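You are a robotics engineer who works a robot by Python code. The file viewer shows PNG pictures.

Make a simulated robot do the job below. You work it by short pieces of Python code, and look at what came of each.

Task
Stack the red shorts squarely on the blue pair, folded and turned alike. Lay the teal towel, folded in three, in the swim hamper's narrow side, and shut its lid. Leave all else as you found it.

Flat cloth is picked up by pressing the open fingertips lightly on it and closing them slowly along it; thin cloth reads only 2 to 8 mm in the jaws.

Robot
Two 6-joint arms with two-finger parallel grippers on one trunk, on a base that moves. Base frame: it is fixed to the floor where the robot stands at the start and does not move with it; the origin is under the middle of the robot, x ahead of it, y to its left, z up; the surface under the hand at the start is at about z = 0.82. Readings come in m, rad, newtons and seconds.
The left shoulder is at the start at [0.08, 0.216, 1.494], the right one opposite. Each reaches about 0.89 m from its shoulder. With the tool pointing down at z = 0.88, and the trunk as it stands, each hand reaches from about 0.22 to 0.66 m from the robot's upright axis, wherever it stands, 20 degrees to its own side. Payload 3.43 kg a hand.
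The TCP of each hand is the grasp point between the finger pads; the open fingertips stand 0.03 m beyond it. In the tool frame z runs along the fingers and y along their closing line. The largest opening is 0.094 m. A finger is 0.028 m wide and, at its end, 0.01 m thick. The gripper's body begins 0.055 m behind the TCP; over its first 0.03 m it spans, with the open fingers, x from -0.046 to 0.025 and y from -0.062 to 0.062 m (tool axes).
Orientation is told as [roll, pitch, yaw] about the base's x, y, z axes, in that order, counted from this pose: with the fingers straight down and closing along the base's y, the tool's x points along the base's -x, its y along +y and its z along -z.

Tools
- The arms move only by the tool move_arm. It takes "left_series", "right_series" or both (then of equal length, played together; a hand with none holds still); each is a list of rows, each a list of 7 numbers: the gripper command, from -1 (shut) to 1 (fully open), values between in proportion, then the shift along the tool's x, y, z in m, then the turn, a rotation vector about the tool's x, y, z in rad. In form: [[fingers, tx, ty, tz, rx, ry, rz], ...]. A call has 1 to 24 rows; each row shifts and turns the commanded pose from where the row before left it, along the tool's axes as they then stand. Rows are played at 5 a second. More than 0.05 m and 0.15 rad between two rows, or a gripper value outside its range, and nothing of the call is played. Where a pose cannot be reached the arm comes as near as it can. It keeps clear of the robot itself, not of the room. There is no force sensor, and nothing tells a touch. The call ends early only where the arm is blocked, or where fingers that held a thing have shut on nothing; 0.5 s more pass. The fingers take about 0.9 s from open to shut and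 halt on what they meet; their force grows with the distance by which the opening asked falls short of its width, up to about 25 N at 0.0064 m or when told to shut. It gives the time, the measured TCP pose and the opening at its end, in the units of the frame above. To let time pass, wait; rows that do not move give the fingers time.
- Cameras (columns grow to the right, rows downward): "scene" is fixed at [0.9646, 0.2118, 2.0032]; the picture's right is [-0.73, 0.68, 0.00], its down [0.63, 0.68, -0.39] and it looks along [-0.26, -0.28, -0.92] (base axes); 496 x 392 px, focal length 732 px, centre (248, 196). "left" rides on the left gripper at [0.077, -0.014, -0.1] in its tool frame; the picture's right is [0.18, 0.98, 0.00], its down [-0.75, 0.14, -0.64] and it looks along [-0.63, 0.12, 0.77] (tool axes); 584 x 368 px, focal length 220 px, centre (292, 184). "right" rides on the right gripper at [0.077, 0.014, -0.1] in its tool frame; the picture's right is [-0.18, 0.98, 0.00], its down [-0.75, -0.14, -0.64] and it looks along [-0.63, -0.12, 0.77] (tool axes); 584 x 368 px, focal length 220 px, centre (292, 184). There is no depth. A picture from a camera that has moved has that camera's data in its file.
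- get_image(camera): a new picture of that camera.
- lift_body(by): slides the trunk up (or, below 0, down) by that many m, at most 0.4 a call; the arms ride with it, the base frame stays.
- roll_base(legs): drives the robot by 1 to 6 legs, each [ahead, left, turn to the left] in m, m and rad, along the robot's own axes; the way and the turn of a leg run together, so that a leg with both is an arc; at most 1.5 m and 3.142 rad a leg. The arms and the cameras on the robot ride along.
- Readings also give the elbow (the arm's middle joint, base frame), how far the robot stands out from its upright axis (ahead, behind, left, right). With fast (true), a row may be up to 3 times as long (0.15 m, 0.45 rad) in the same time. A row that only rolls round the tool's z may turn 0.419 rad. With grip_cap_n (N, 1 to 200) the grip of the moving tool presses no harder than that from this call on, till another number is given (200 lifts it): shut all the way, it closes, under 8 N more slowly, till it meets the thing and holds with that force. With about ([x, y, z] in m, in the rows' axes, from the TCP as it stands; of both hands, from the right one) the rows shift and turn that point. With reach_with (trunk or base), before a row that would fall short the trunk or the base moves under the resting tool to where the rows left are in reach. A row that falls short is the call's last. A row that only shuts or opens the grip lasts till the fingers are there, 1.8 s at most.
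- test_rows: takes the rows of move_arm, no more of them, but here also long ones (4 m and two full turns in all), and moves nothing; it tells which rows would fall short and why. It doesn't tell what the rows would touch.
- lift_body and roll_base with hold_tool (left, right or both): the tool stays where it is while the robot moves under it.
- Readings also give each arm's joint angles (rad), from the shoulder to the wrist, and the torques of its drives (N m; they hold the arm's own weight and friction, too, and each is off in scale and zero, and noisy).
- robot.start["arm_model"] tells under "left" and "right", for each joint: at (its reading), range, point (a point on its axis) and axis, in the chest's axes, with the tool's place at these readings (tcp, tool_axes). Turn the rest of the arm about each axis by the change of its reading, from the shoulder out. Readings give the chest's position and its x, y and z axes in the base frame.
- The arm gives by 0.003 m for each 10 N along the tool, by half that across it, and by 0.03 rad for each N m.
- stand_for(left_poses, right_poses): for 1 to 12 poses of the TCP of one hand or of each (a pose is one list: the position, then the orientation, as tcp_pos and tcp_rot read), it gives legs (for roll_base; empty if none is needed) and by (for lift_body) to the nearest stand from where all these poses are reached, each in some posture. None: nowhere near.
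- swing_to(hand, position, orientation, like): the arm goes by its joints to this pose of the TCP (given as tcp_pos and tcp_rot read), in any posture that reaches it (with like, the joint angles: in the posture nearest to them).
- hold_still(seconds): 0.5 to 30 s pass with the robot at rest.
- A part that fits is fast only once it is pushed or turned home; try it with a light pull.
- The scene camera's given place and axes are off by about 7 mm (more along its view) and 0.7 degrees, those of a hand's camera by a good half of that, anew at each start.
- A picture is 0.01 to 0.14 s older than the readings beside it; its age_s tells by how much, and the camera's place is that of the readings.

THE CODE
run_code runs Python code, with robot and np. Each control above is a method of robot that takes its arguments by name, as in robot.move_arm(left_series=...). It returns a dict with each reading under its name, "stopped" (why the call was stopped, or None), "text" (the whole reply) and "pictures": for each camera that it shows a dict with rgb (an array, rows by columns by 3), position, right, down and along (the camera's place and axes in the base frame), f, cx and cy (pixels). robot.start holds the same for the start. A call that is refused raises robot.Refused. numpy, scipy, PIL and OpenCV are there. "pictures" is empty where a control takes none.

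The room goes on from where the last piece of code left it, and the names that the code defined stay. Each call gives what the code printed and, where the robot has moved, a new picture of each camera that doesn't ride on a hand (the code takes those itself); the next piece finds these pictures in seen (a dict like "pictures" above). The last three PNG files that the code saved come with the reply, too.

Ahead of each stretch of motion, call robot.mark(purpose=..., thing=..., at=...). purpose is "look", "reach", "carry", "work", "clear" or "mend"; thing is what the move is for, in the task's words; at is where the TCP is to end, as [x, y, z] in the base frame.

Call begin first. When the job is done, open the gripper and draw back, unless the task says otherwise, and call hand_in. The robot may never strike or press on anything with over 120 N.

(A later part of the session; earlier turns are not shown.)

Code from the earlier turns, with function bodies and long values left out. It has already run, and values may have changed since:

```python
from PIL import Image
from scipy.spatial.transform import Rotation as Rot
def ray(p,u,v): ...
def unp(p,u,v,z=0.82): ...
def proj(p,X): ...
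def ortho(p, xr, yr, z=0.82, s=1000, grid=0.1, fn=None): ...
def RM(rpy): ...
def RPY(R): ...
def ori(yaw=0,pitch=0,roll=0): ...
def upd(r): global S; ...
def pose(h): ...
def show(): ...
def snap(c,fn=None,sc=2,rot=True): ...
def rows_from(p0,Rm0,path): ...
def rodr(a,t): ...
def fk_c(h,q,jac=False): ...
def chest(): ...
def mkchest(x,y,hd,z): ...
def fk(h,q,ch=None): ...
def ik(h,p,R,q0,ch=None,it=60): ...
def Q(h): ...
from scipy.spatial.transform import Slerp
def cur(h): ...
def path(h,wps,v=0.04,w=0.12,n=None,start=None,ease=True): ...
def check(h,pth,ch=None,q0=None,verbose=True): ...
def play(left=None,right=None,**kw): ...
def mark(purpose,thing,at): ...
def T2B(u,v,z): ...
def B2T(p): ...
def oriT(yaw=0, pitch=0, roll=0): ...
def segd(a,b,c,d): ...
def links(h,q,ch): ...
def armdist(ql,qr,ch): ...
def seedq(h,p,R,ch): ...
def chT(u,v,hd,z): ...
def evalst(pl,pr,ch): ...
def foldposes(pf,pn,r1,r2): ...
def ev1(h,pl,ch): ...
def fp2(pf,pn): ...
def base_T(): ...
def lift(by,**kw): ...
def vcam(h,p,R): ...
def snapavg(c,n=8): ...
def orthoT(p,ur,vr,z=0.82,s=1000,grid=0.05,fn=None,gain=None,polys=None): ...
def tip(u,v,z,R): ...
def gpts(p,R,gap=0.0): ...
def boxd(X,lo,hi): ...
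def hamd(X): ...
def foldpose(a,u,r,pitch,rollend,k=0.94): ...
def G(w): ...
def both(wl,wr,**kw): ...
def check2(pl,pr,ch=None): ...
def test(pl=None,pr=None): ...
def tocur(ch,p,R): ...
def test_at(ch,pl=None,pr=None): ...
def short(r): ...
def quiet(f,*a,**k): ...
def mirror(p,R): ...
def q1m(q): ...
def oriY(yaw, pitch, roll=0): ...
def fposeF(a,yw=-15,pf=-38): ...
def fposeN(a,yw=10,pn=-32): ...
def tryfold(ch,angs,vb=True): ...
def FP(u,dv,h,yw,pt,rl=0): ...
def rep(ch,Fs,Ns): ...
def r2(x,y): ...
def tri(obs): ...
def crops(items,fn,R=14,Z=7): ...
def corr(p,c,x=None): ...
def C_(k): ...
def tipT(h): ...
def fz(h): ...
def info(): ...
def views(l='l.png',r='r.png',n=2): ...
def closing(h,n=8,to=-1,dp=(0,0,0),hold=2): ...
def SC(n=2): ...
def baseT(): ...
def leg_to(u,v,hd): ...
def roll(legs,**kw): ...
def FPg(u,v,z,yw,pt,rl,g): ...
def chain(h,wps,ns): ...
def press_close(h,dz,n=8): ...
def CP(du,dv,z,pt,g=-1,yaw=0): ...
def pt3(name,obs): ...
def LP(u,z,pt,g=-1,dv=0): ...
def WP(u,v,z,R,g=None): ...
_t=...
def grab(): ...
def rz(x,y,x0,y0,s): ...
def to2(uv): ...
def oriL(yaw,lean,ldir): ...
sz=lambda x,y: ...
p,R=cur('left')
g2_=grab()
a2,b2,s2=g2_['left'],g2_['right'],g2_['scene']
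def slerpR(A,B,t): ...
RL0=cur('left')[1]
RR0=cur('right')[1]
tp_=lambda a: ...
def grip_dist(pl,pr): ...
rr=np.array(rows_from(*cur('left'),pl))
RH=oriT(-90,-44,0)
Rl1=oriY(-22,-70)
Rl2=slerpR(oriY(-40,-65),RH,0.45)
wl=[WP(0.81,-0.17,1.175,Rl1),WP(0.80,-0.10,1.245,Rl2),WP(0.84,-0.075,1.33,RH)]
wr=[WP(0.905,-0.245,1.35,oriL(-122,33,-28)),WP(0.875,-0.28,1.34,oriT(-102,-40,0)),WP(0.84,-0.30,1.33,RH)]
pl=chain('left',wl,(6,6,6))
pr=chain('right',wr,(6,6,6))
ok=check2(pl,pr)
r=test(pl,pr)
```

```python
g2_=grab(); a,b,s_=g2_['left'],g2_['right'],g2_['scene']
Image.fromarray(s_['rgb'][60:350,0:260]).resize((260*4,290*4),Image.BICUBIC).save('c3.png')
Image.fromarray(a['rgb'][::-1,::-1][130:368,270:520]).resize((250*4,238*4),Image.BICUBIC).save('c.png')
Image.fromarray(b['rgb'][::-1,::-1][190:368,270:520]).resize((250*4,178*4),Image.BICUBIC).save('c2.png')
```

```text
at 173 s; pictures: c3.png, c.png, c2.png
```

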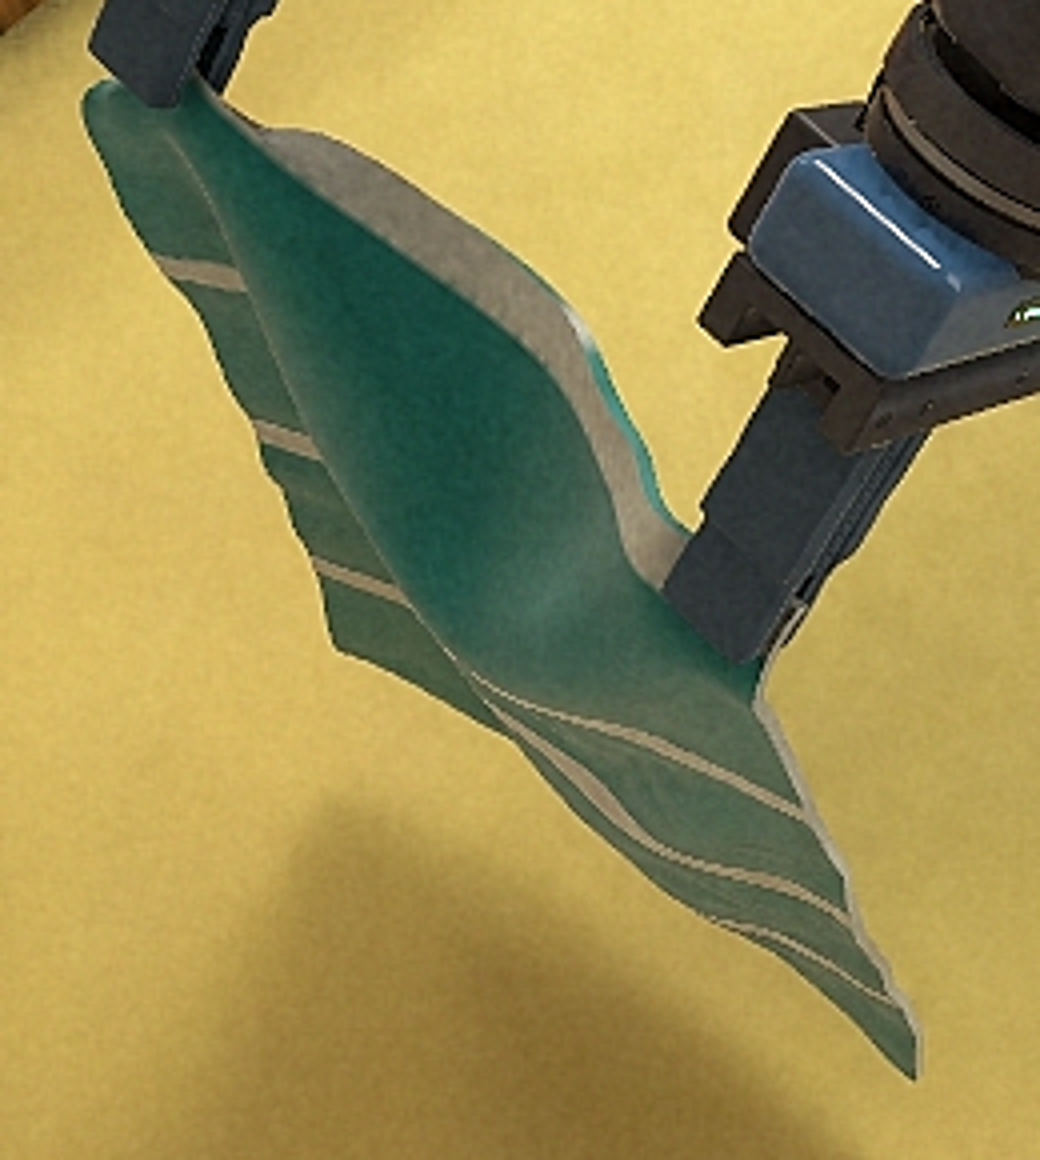

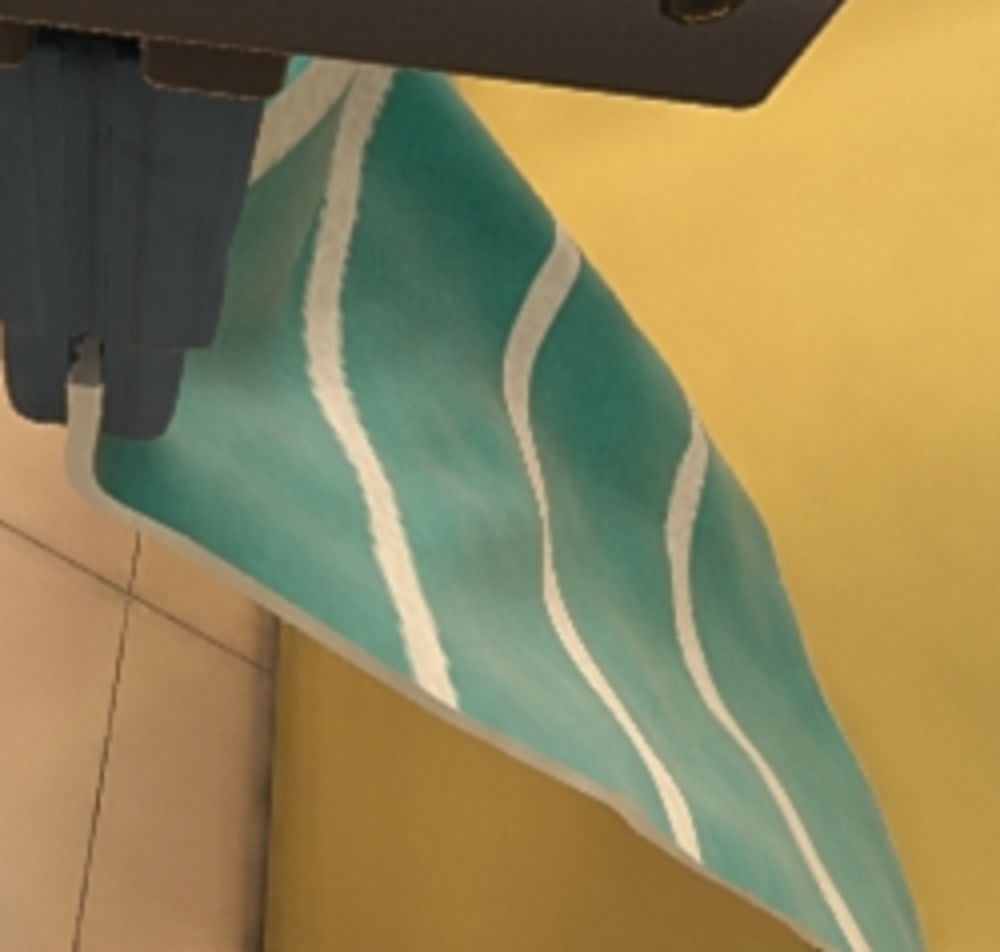

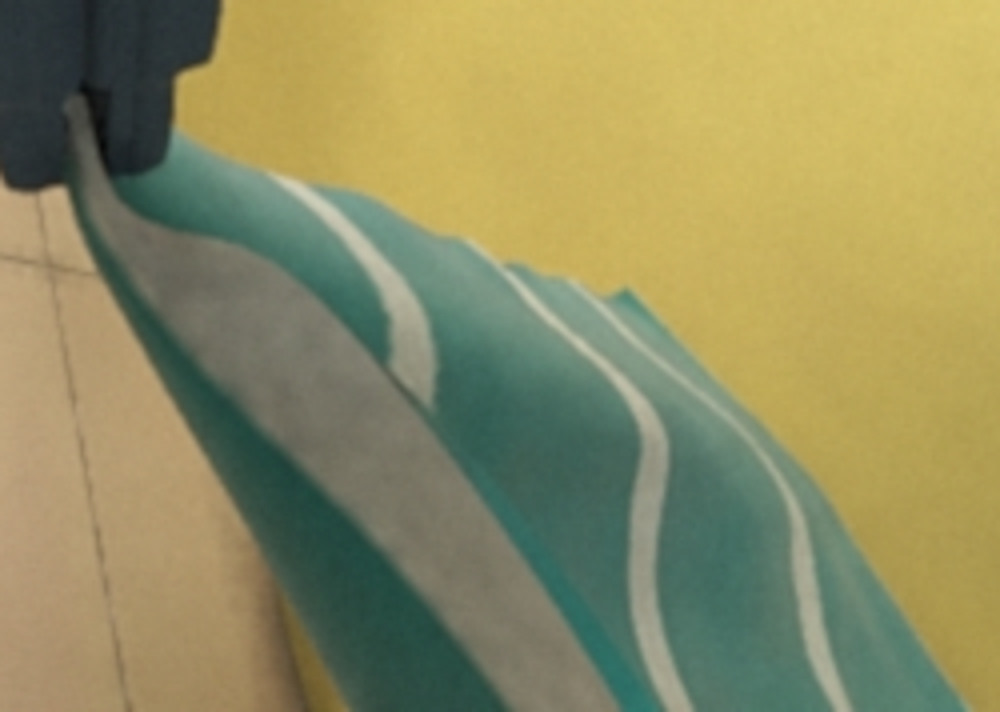

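```python
sz=lambda x,y:(x/4,60+y/4)
la=lambda x,y:rz(x,y,270,130,4); rb=lambda x,y:rz(x,y,270,190,4)
A_=[pt3('L s1',[(a,la(440,705)),(s_,sz(808,815))]),pt3('L s2',[(a,la(688,860)),(s_,sz(850,918))])]
B_=[pt3('R s1',[(b,rb(283,177)),(s_,sz(165,268))]),pt3('R s2',[(b,rb(475,243)),(s_,sz(256,430))]),pt3('R s3',[(b,rb(572,282)),(s_,sz(314,563))]),pt3('R bottom',[(b,rb(626,288)),(s_,sz(335,647))])]
for z in (0.89,0.90,0.91): print(np.round(B2T(unp(s_,*sz(914,1080),z)),3))
print(np.linalg.norm(np.diff(B_,axis=0),axis=1),np.linalg.norm(A_[0]-A_[1]))
```

```text
L s1 [ 0.838  -0.053   1.2235] res [3.  1.9]
L s2 [ 0.8312 -0.05    1.1071] res [3.6 2.2]
R s1 [ 0.8548 -0.3159  1.2285] res [0.1 0.1]
R s2 [ 0.8529 -0.3187  1.1055] res [0.9 0.8]
R s3 [ 0.8564 -0.3227  0.9868] res [1.2 1.2]
R bottom [ 0.8597 -0.3377  0.8756] res [2.8 3. ]
[ 0.824 -0.04   0.89 ]
[ 0.825 -0.038  0.9  ]
[ 0.827 -0.037  0.91 ]
[0.12305715 0.11888178 0.1122473 ] 0.1165990420267991
at 173 s; pictures: none, as the robot has not moved
```

```python
VM=-0.185; HS=0.128
def TP(u,z,pt,g=-1,hs=None,vm=None,yaw=0):
    hs=HS if hs is None else hs; vm=VM if vm is None else vm; R=oriT(-90,pt,0)
    return WP(u,vm+hs,z,R,g),WP(u,vm-hs,z,R,g)
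def two(W,**kw): return both([w[0] for w in W],[w[1] for w in W],**kw)
c,C=chest(); ch2=(c-[0,0,0.045],C)
mark('work','teal towel',TP(0.55,0.98,-28)[0][0])
lift(-0.04)
W=[TP(0.875,1.285,-42),TP(0.85,1.262,-42),TP(0.72,1.145,-38),TP(0.60,1.03,-33),TP(0.555,0.985,-30)]
pl,pr=two(W,v=0.028)
ok=check2(pl,pr); r=test(pl,pr)
if ok and 'short' not in r['text']:
    play(pl,pr); info()
    a,b=views(n=1); s_=SC(2); orthoT(s_,(0.42,1.0),(-0.5,0.15),z=0.825,s=1500,fn='o1.png')
```

```text
chest [0.1568, -0.1255, 1.4656] None
left n 18 min margin (np.float64(0.23), 5) bad [] qend [-0.61 -0.25  0.    2.2  -0.28 -1.5  -1.03]
right n 18 min margin (np.float64(0.19), 0) bad [] qend [-0.14 -0.4   0.    2.31 -0.09 -1.39  1.73]
arm dist 0.122 hamper 0.356
every row is in reach
left err mm [ 0.4  0.7 -1.3] deg [-0.1 -0.5 -0.1] gap 0.003
right err mm [-0.7 -0.7 -0.8] deg [-0.3 -0.3  0.3] gap 0.005
left tip [ 0.5556 -0.0564  0.9838] gap 0.003 tq [1.66, 6.38, -0.67, 7.69, -0.46, -0.05, -0.27]
right tip [ 0.5544 -0.3137  0.9843] gap 0.005 tq [-0.42, 2.53, 0.06, 8.28, -0.4, 0.45, 0.13]
at 179 s; pictures: scene, l.png, r.png, o1.png
```

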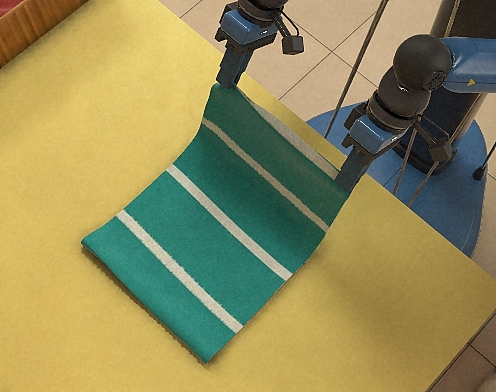

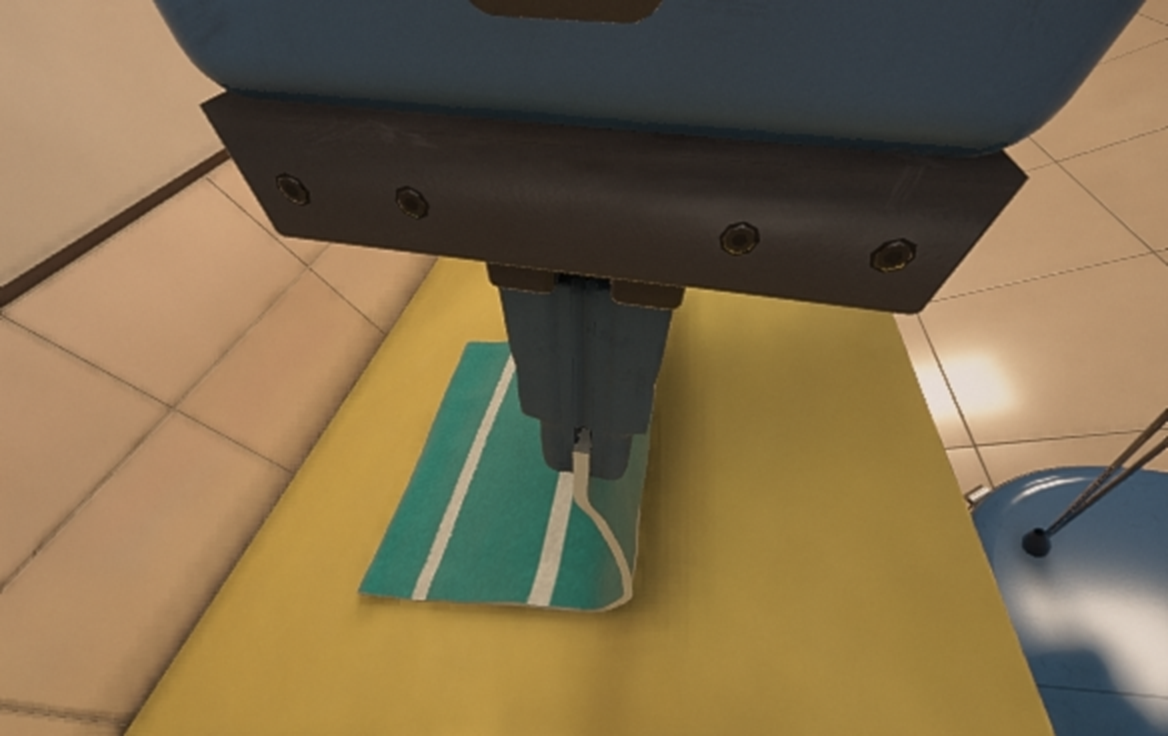

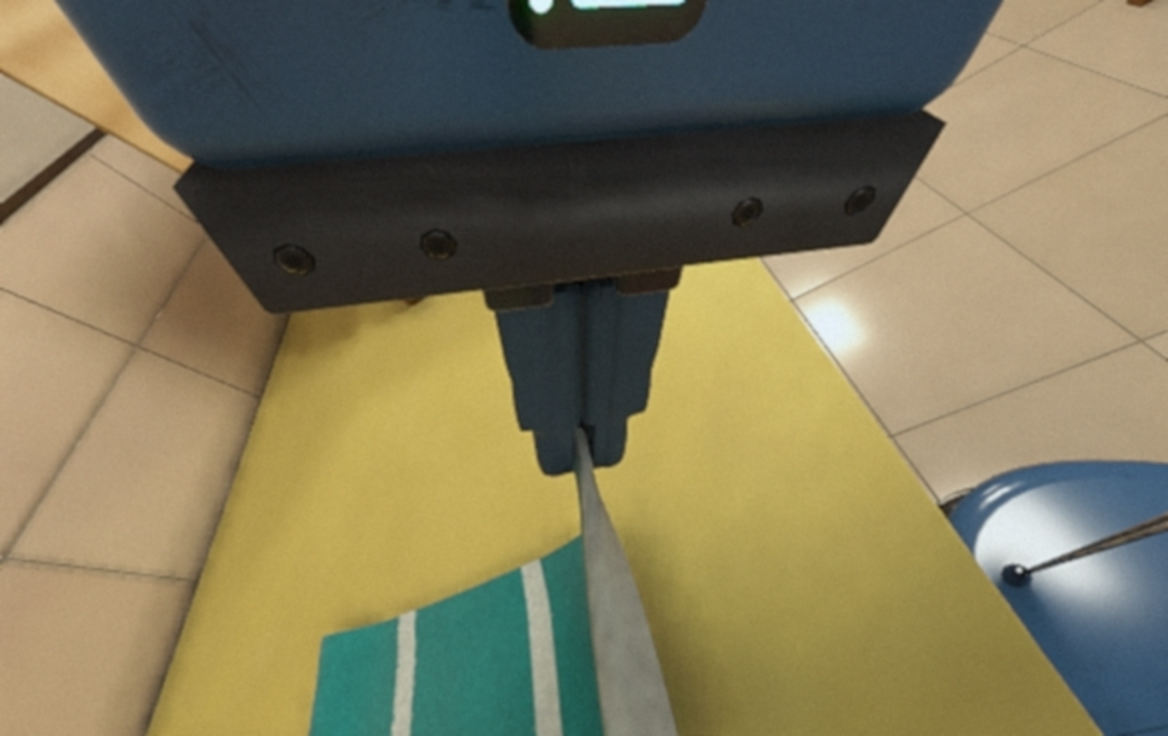

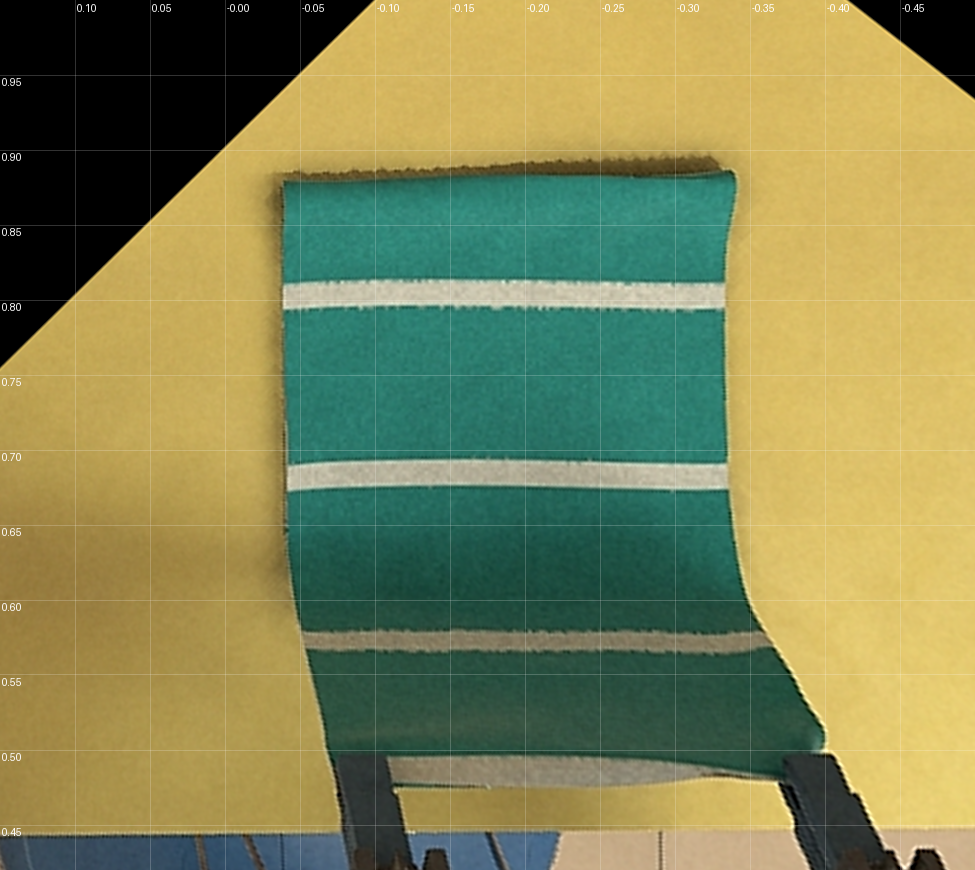

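```python
a=corr(snapavg('left',6),'left'); b=corr(snapavg('right',6),'right'); s_=SC(6)
Image.fromarray(a['rgb'][::-1,::-1][270:320,165:245]).resize((960,600),Image.BICUBIC).save('c.png')
Image.fromarray(s_['rgb'][200:380,70:260]).resize((950,900),Image.BICUBIC).save('c3.png')
print([np.round(B2T(unp(a,*r2(*q),0.825)),3) for q in [(360,593),(420,598),(539,603),(468,343)]])
print([np.round(B2T(unp(b,*r2(*q),0.825)),3) for q in [(323,637),(407,612),(530,563)]])
pt3('far right',[(a,r2(468,343)),(b,r2(323,637)),(s_,(82,242))])
pt3('far left',[(a,r2(360,593)),(s_,(208,363))])
```

```text
[array([ 0.878, -0.037,  0.825]), array([ 0.799, -0.038,  0.825]), array([ 0.683, -0.041,  0.825]), array([ 0.901, -0.351,  0.825])]
[array([ 0.898, -0.338,  0.825]), array([ 0.8  , -0.332,  0.825]), array([ 0.682, -0.333,  0.825])]
far right [ 0.8839 -0.3343  0.8352] res [0.5 0.4 0.4]
far left [ 0.8757 -0.0372  0.8262] res [0.  0.1]
at 179 s; pictures: c.png, c3.png
```

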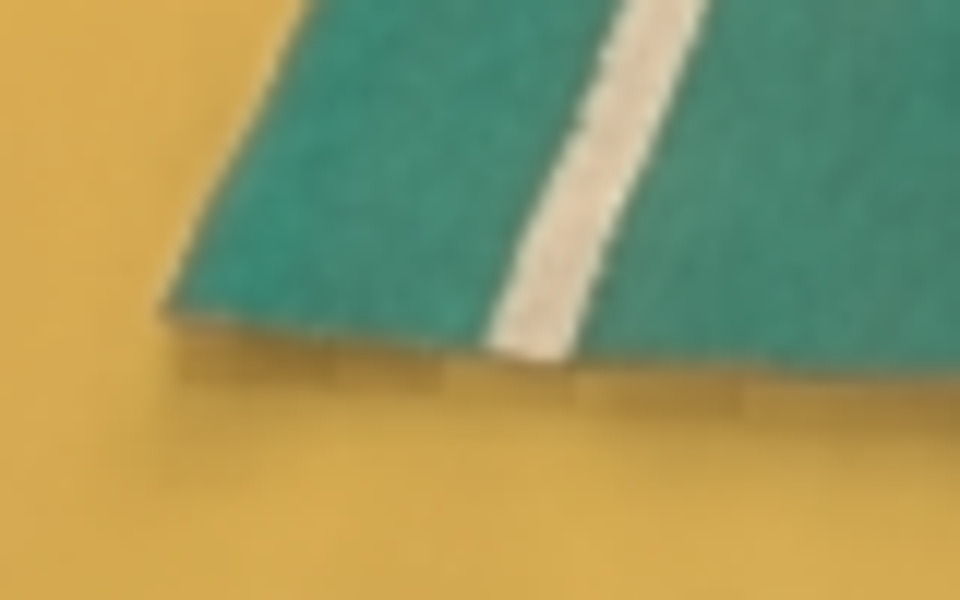

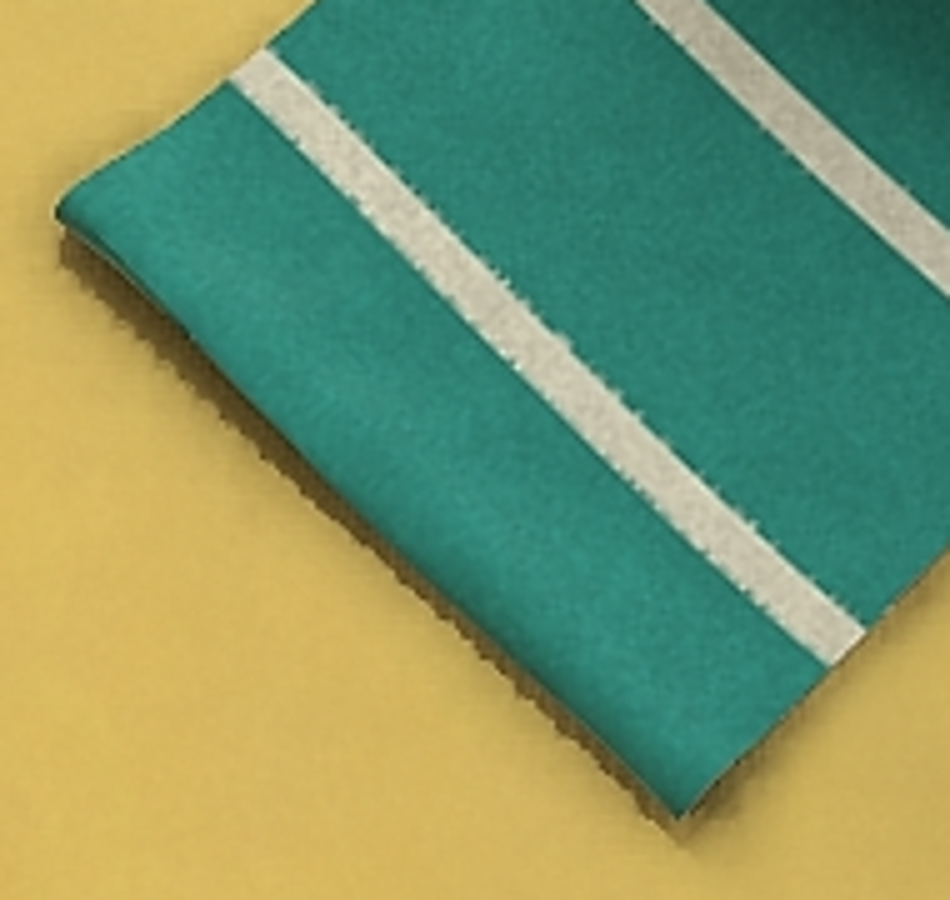

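```python
W=[TP(0.478,0.985,-24)]
pl,pr=two(W,v=0.02)
ok=check2(pl,pr); r=test(pl,pr)
if ok and 'short' not in r['text']:
    mark('work','teal towel',pl[-1][0])
    play(pl,pr); info()
    a,b=views(n=1); s_=SC(2); orthoT(s_,(0.42,1.0),(-0.5,0.15),z=0.825,s=1500,fn='o1.png')
```

```text
left n 5 min margin (np.float64(0.24), 4) bad [] qend [-0.75 -0.37  0.    2.32 -0.27 -1.63 -0.91]
right n 5 min margin (np.float64(0.13), 4) bad [] qend [-0.2  -0.56  0.    2.44 -0.09 -1.47  1.79]
arm dist 0.136 hamper 0.374
every row is in reach
left err mm [ 0.2  1.  -1.6] deg [ 0.  -0.3 -0.2] gap 0.003
right err mm [-0.4 -1.  -1.1] deg [-0.1 -0.5  0.4] gap 0.005
left tip [ 0.4784 -0.056   0.9835] gap 0.003 tq [1.38, 4.04, -0.51, 7.04, -0.46, -0.27, -0.28]
right tip [ 0.4778 -0.3139  0.984 ] gap 0.005 tq [-0.58, -0.42, 0.01, 7.97, -0.49, 0.26, 0.13]
at 181 s; pictures: scene, l.png, r.png, o1.png
```

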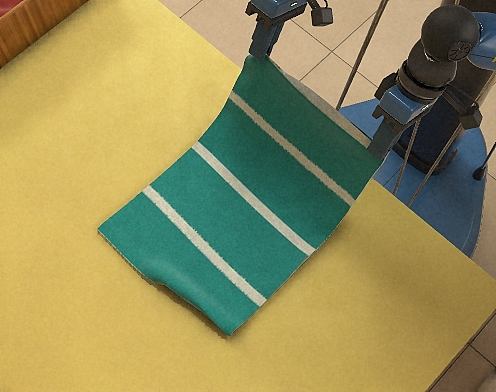

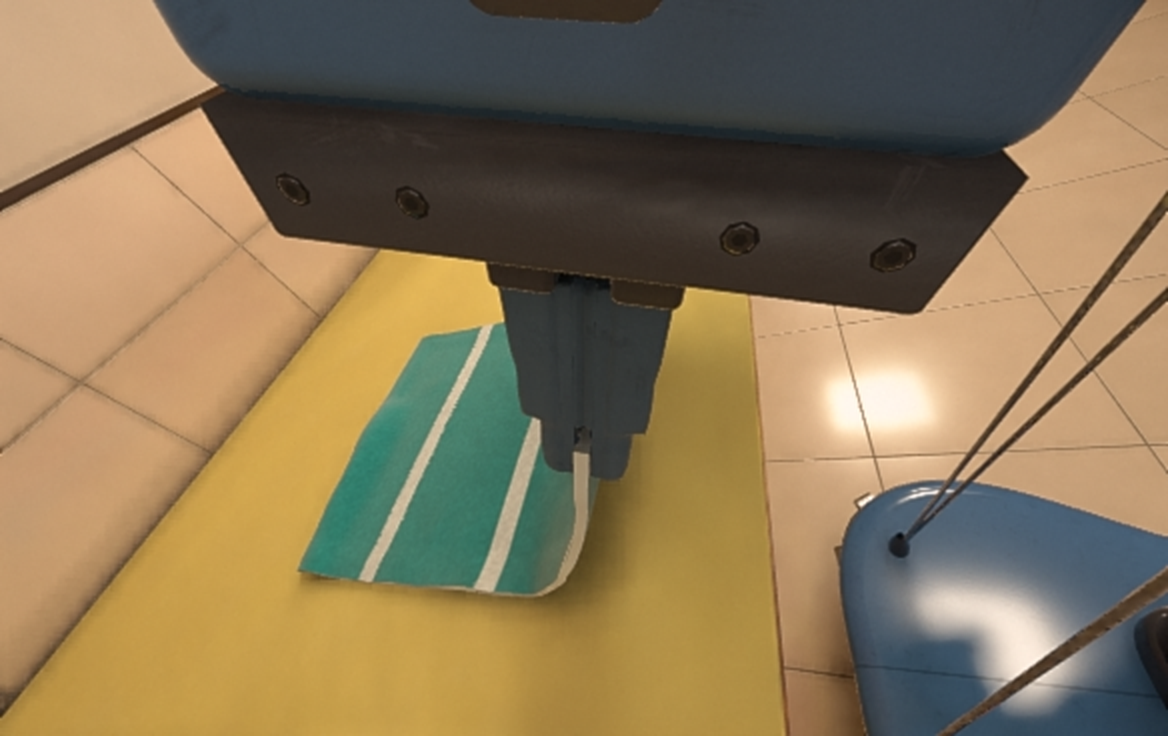

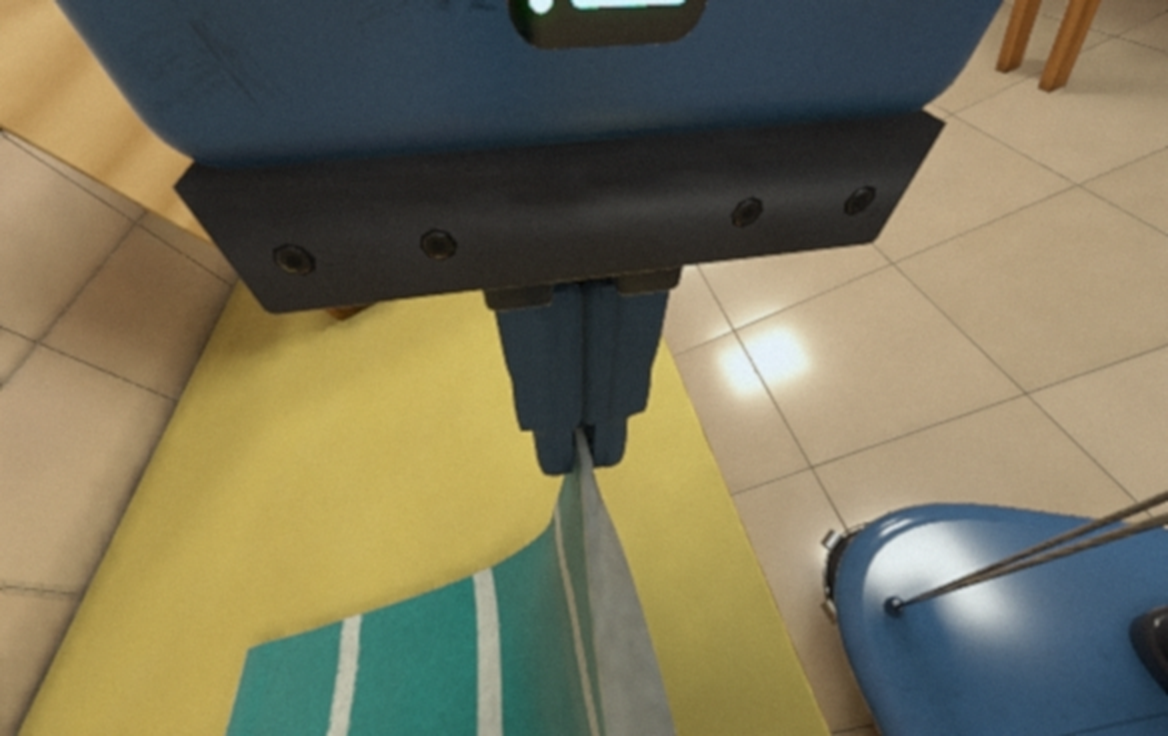

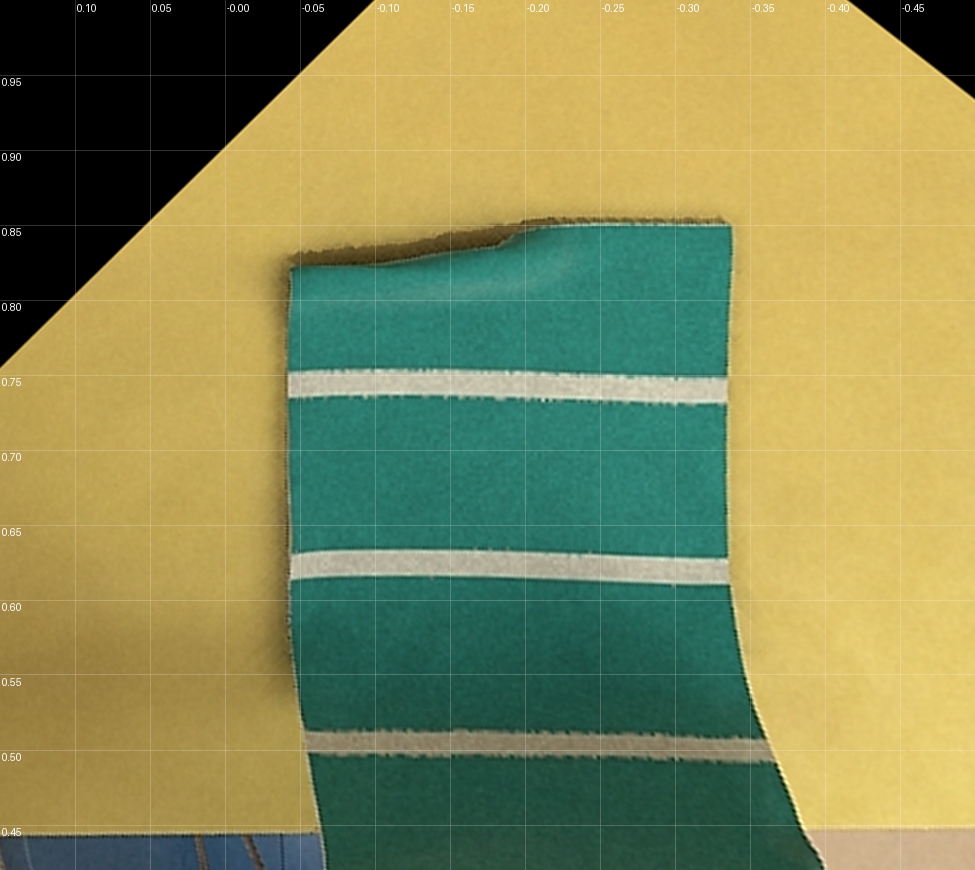

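```python
W=[TP(0.62,1.075,-33),TP(0.77,1.205,-39),TP(0.87,1.295,-41),TP(0.92,1.305,-41)]
pl,pr=two(W,v=0.035)
ok=check2(pl,pr); r=test(pl,pr)
if ok and 'short' not in r['text']:
    mark('mend','teal towel',pl[-1][0])
    play(pl,pr); info(); _t.sleep(1)
    g2_=grab(); a,b,s_=g2_['left'],g2_['right'],g2_['scene']
    Image.fromarray(s_['rgb'][100:392,0:260]).resize((260*4,292*4),Image.BICUBIC).save('c3.png')
    for k,f in((a,'l.png'),(b,'r.png')): Image.fromarray(k['rgb'][::-1,::-1]).resize((1168,736),Image.LANCZOS).save(f)
```

```text
left n 17 min margin (np.float64(0.17), 12) bad [] qend [-0.28  0.93  0.    1.44 -0.17 -1.67 -1.39]
right n 17 min margin (np.float64(0.12), 12) bad [] qend [-0.04  0.87  0.    1.58 -0.04 -1.74  1.61]
arm dist 0.136 hamper 0.354
every row is in reach
left err mm [ 0.  -0.4 -1.1] deg [ 0.3 -0.1 -0.3] gap 0.003
right err mm [ 1.3  0.5 -1.5] deg [-0.2  0.1  0.2] gap 0.005
left tip [ 0.92   -0.0574  1.3039] gap 0.003 tq [0.83, 23.46, -0.47, 7.03, -0.18, 0.55, -0.19]
right tip [ 0.9213 -0.3126  1.3034] gap 0.005 tq [-1.04, 22.26, -0.16, 6.97, -0.2, 1.18, 0.14]
at 187 s; pictures: scene, c3.png, l.png, r.png
```

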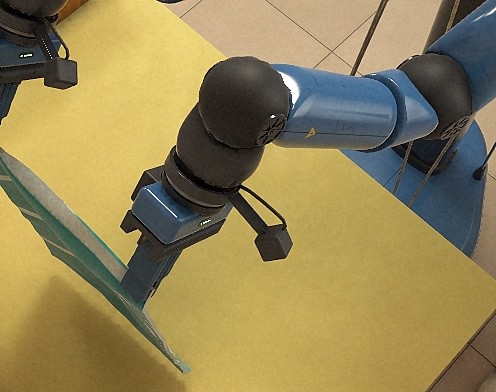

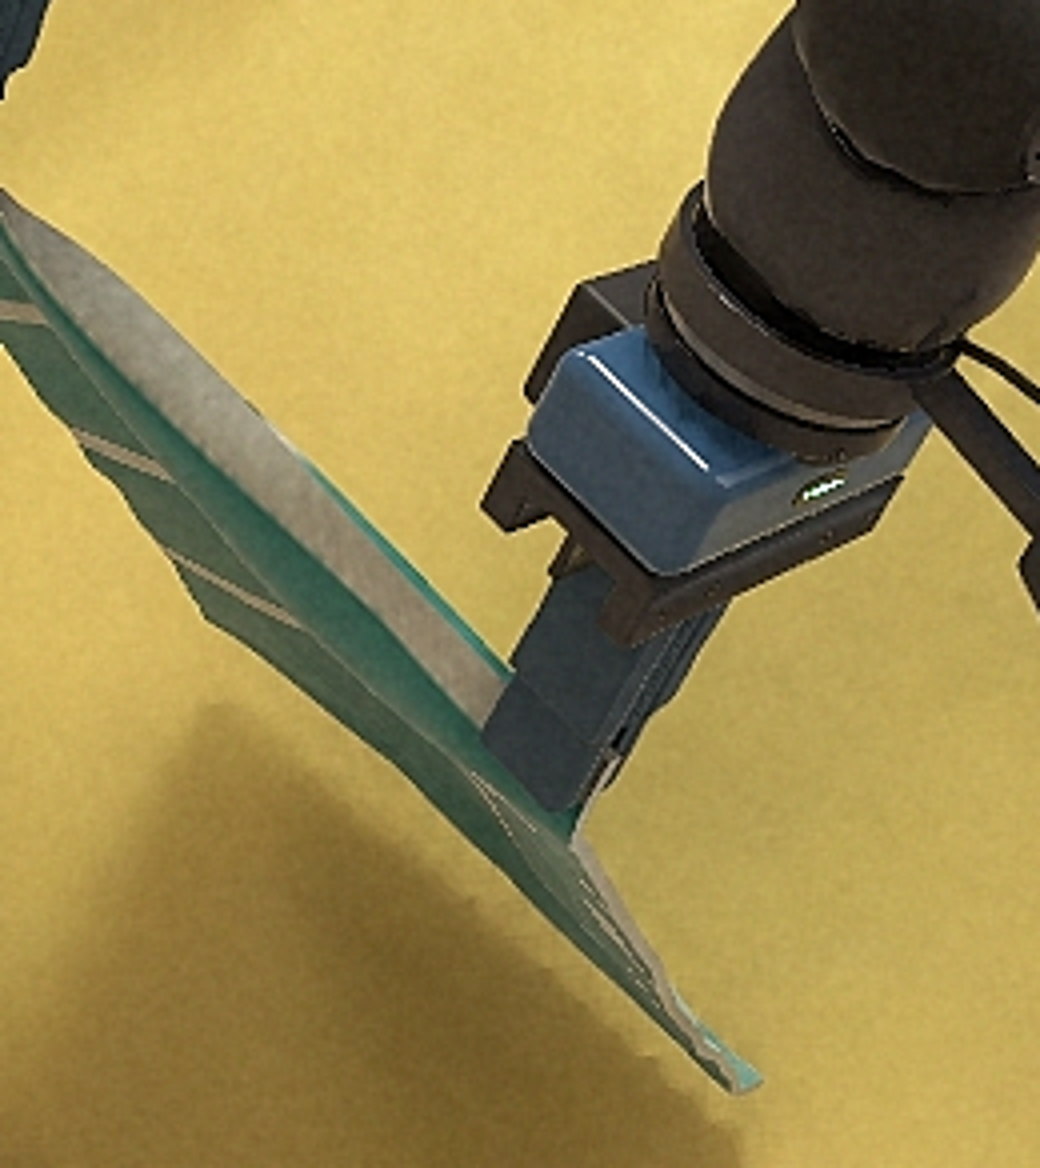

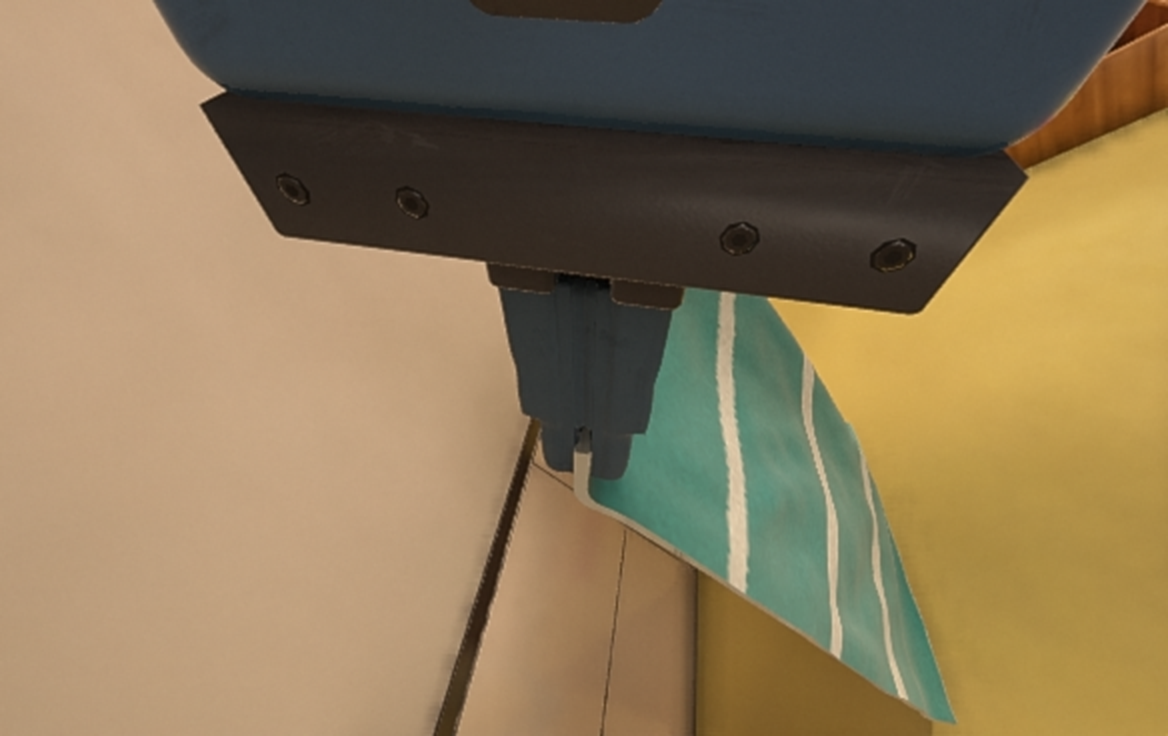

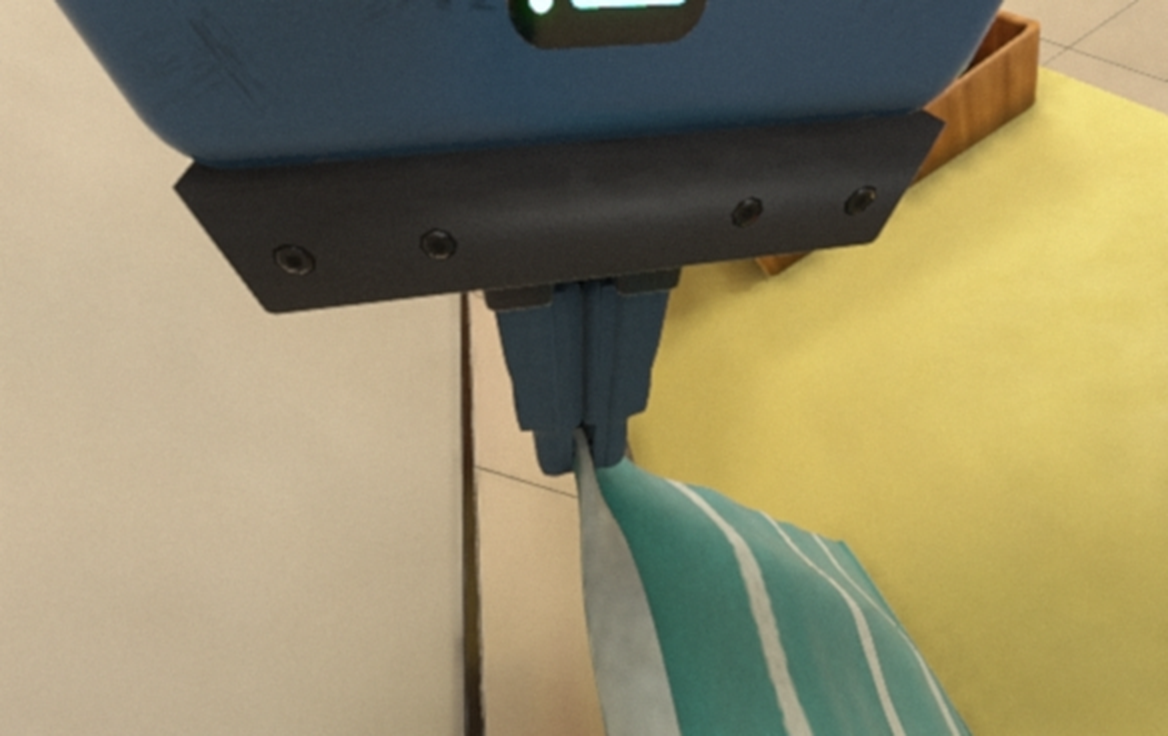

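```python
g2_=grab(); a,b,s_=g2_['left'],g2_['right'],g2_['scene']
Image.fromarray(s_['rgb'][100:392,0:260]).resize((260*4,292*4),Image.BICUBIC).save('c3.png')
Image.fromarray(a['rgb'][::-1,::-1][168:368,380:520]).resize((700,1000),Image.BICUBIC).save('c.png')
Image.fromarray(b['rgb'][::-1,::-1][220:368,330:520]).resize((950,740),Image.BICUBIC).save('c2.png')
```

```text
at 190 s; pictures: c3.png, c.png, c2.png
```

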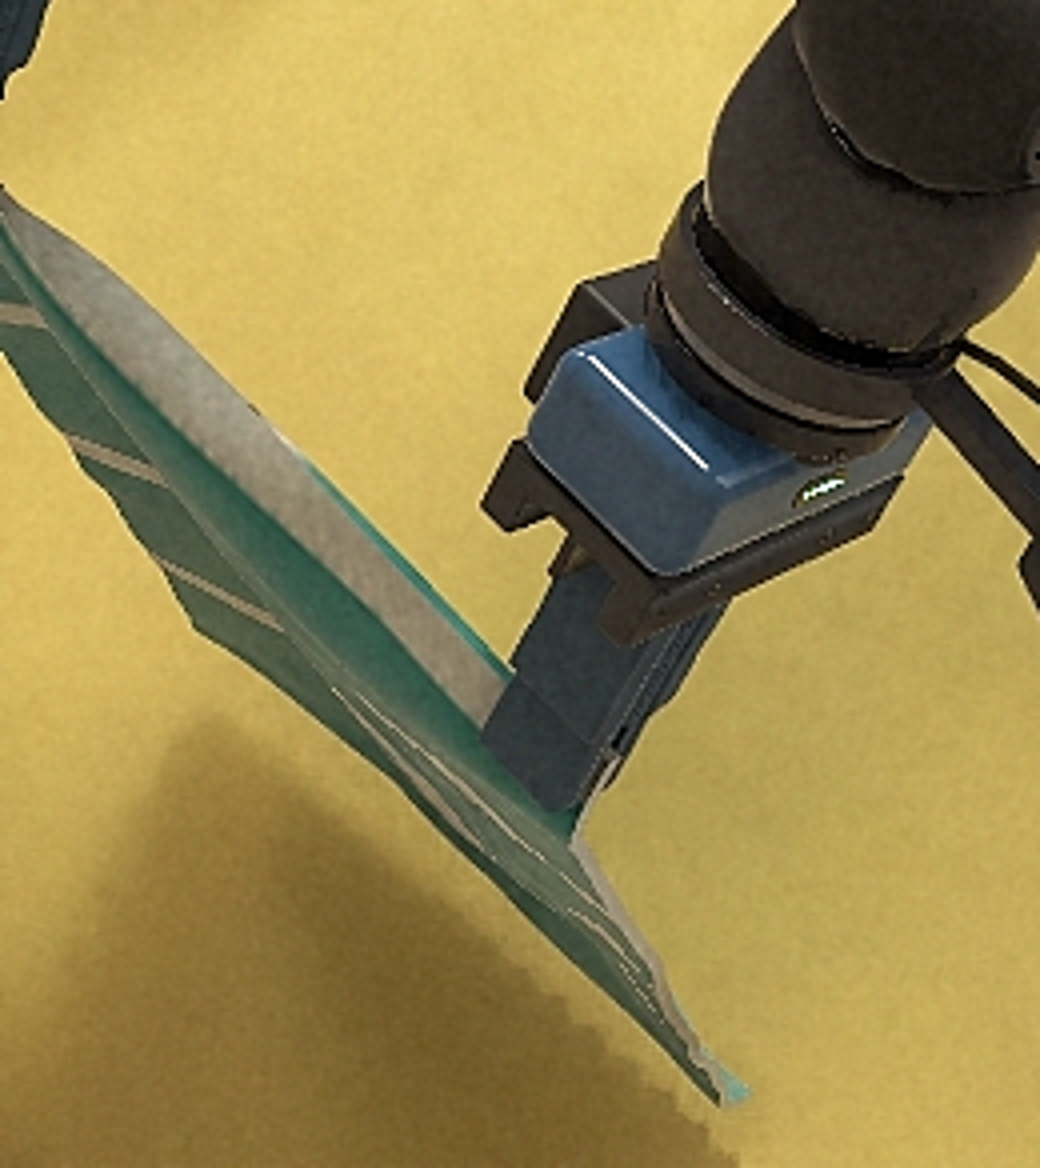

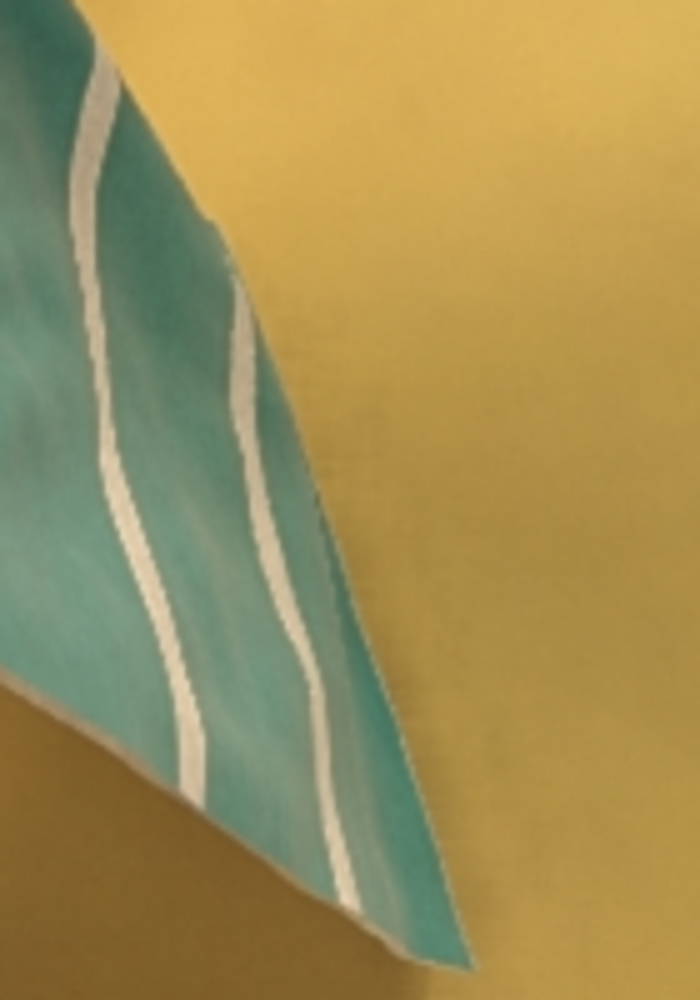

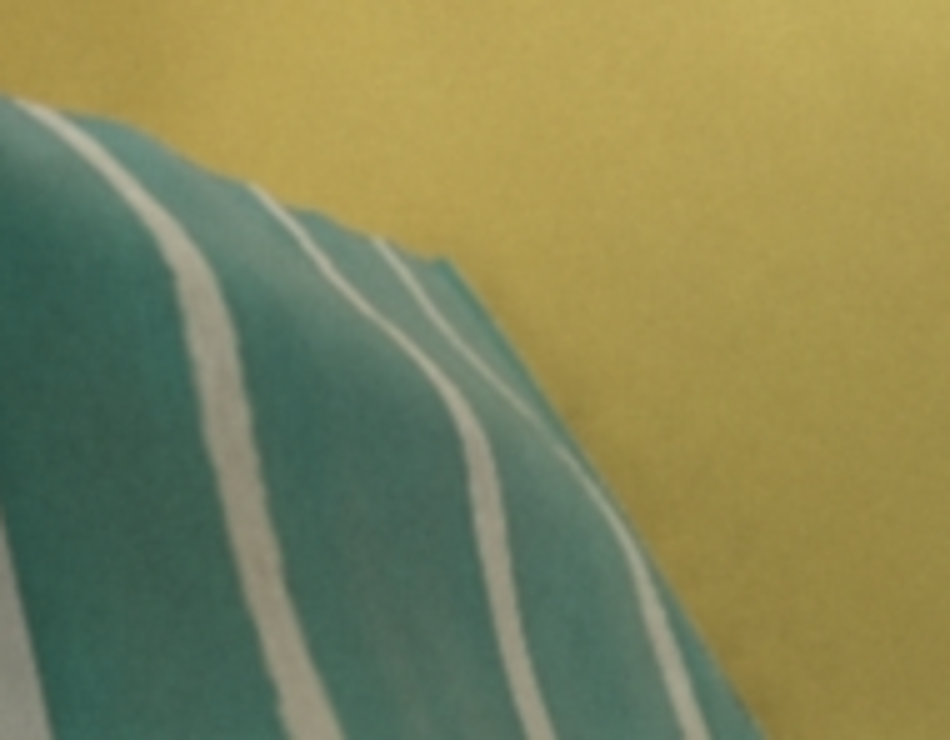

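```python
sz=lambda x,y:(x/4,100+y/4)
pt3('left corner',[(a,rz(476,969,380,168,5)),(s_,sz(750,1096))])
pt3('left kink',[(a,rz(405,955,380,168,5)),(s_,sz(722,1102))])
pt3('left s3',[(a,rz(348,908,380,168,5)),(s_,sz(692,1045))])
pt3('right corner',[(b,rz(447,258,330,220,5)),(s_,sz(194,627))])
pt3('right s3',[(b,rz(378,238,330,220,5)),(s_,sz(158,560))])
```

```text
left corner [ 0.9116 -0.0443  0.8454] res [0.4 0.3]
left kink [ 0.9228 -0.0412  0.8906] res [1.4 1. ]
left s3 [ 0.9198 -0.0445  0.9714] res [5.5 4. ]
right corner [ 0.9373 -0.34    0.8577] res [3.3 3.7]
right s3 [ 0.9365 -0.3331  0.9513] res [0.7 0.7]
at 190 s; pictures: none, as the robot has not moved
```

```python
W=[TP(0.945,1.29,-40),TP(0.925,1.283,-40),TP(0.835,1.268,-42),TP(0.77,1.24,-42),TP(0.695,1.185,-40),TP(0.595,1.09,-35),TP(0.515,0.99,-27)]
pl=chain('left',[w[0] for w in W],(2,1,4,2,3,4,5));pr=chain('right',[w[1] for w in W],(2,1,4,2,3,4,5))
ok=check2(pl,pr); r=test(pl,pr)
if ok and 'short' not in r['text']:
    mark('work','teal towel',pl[-1][0])
    play(pl,pr); info()
    a,b=views(n=1); s_=SC(2); orthoT(s_,(0.42,1.0),(-0.5,0.15),z=0.825,s=1500,fn='o1.png')
```

```text
left n 21 min margin (np.float64(0.14), 9) bad [] qend [-0.68 -0.31  0.    2.28 -0.28 -1.59 -0.98]
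right n 21 min margin (np.float64(0.08), 15) bad [] qend [-0.17 -0.48  0.    2.4  -0.09 -1.45  1.76]
arm dist 0.136 hamper 0.351
every row is in reach
left err mm [ 0.9  0.8 -1.3] deg [ 0.  -0.4 -0.1] gap 0.003
right err mm [ 1.  -0.7 -2.3] deg [-0.1 -0.2  0.2] gap 0.0046
left tip [ 0.5161 -0.0563  0.9888] gap 0.003 tq [1.59, 5.25, -0.63, 7.77, -0.39, -0.13, -0.27]
right tip [ 0.5161 -0.3137  0.9877] gap 0.0046 tq [-0.53, 1.39, -0.02, 8.28, -0.31, 0.33, 0.14]
at 196 s; pictures: scene, l.png, r.png, o1.png
```

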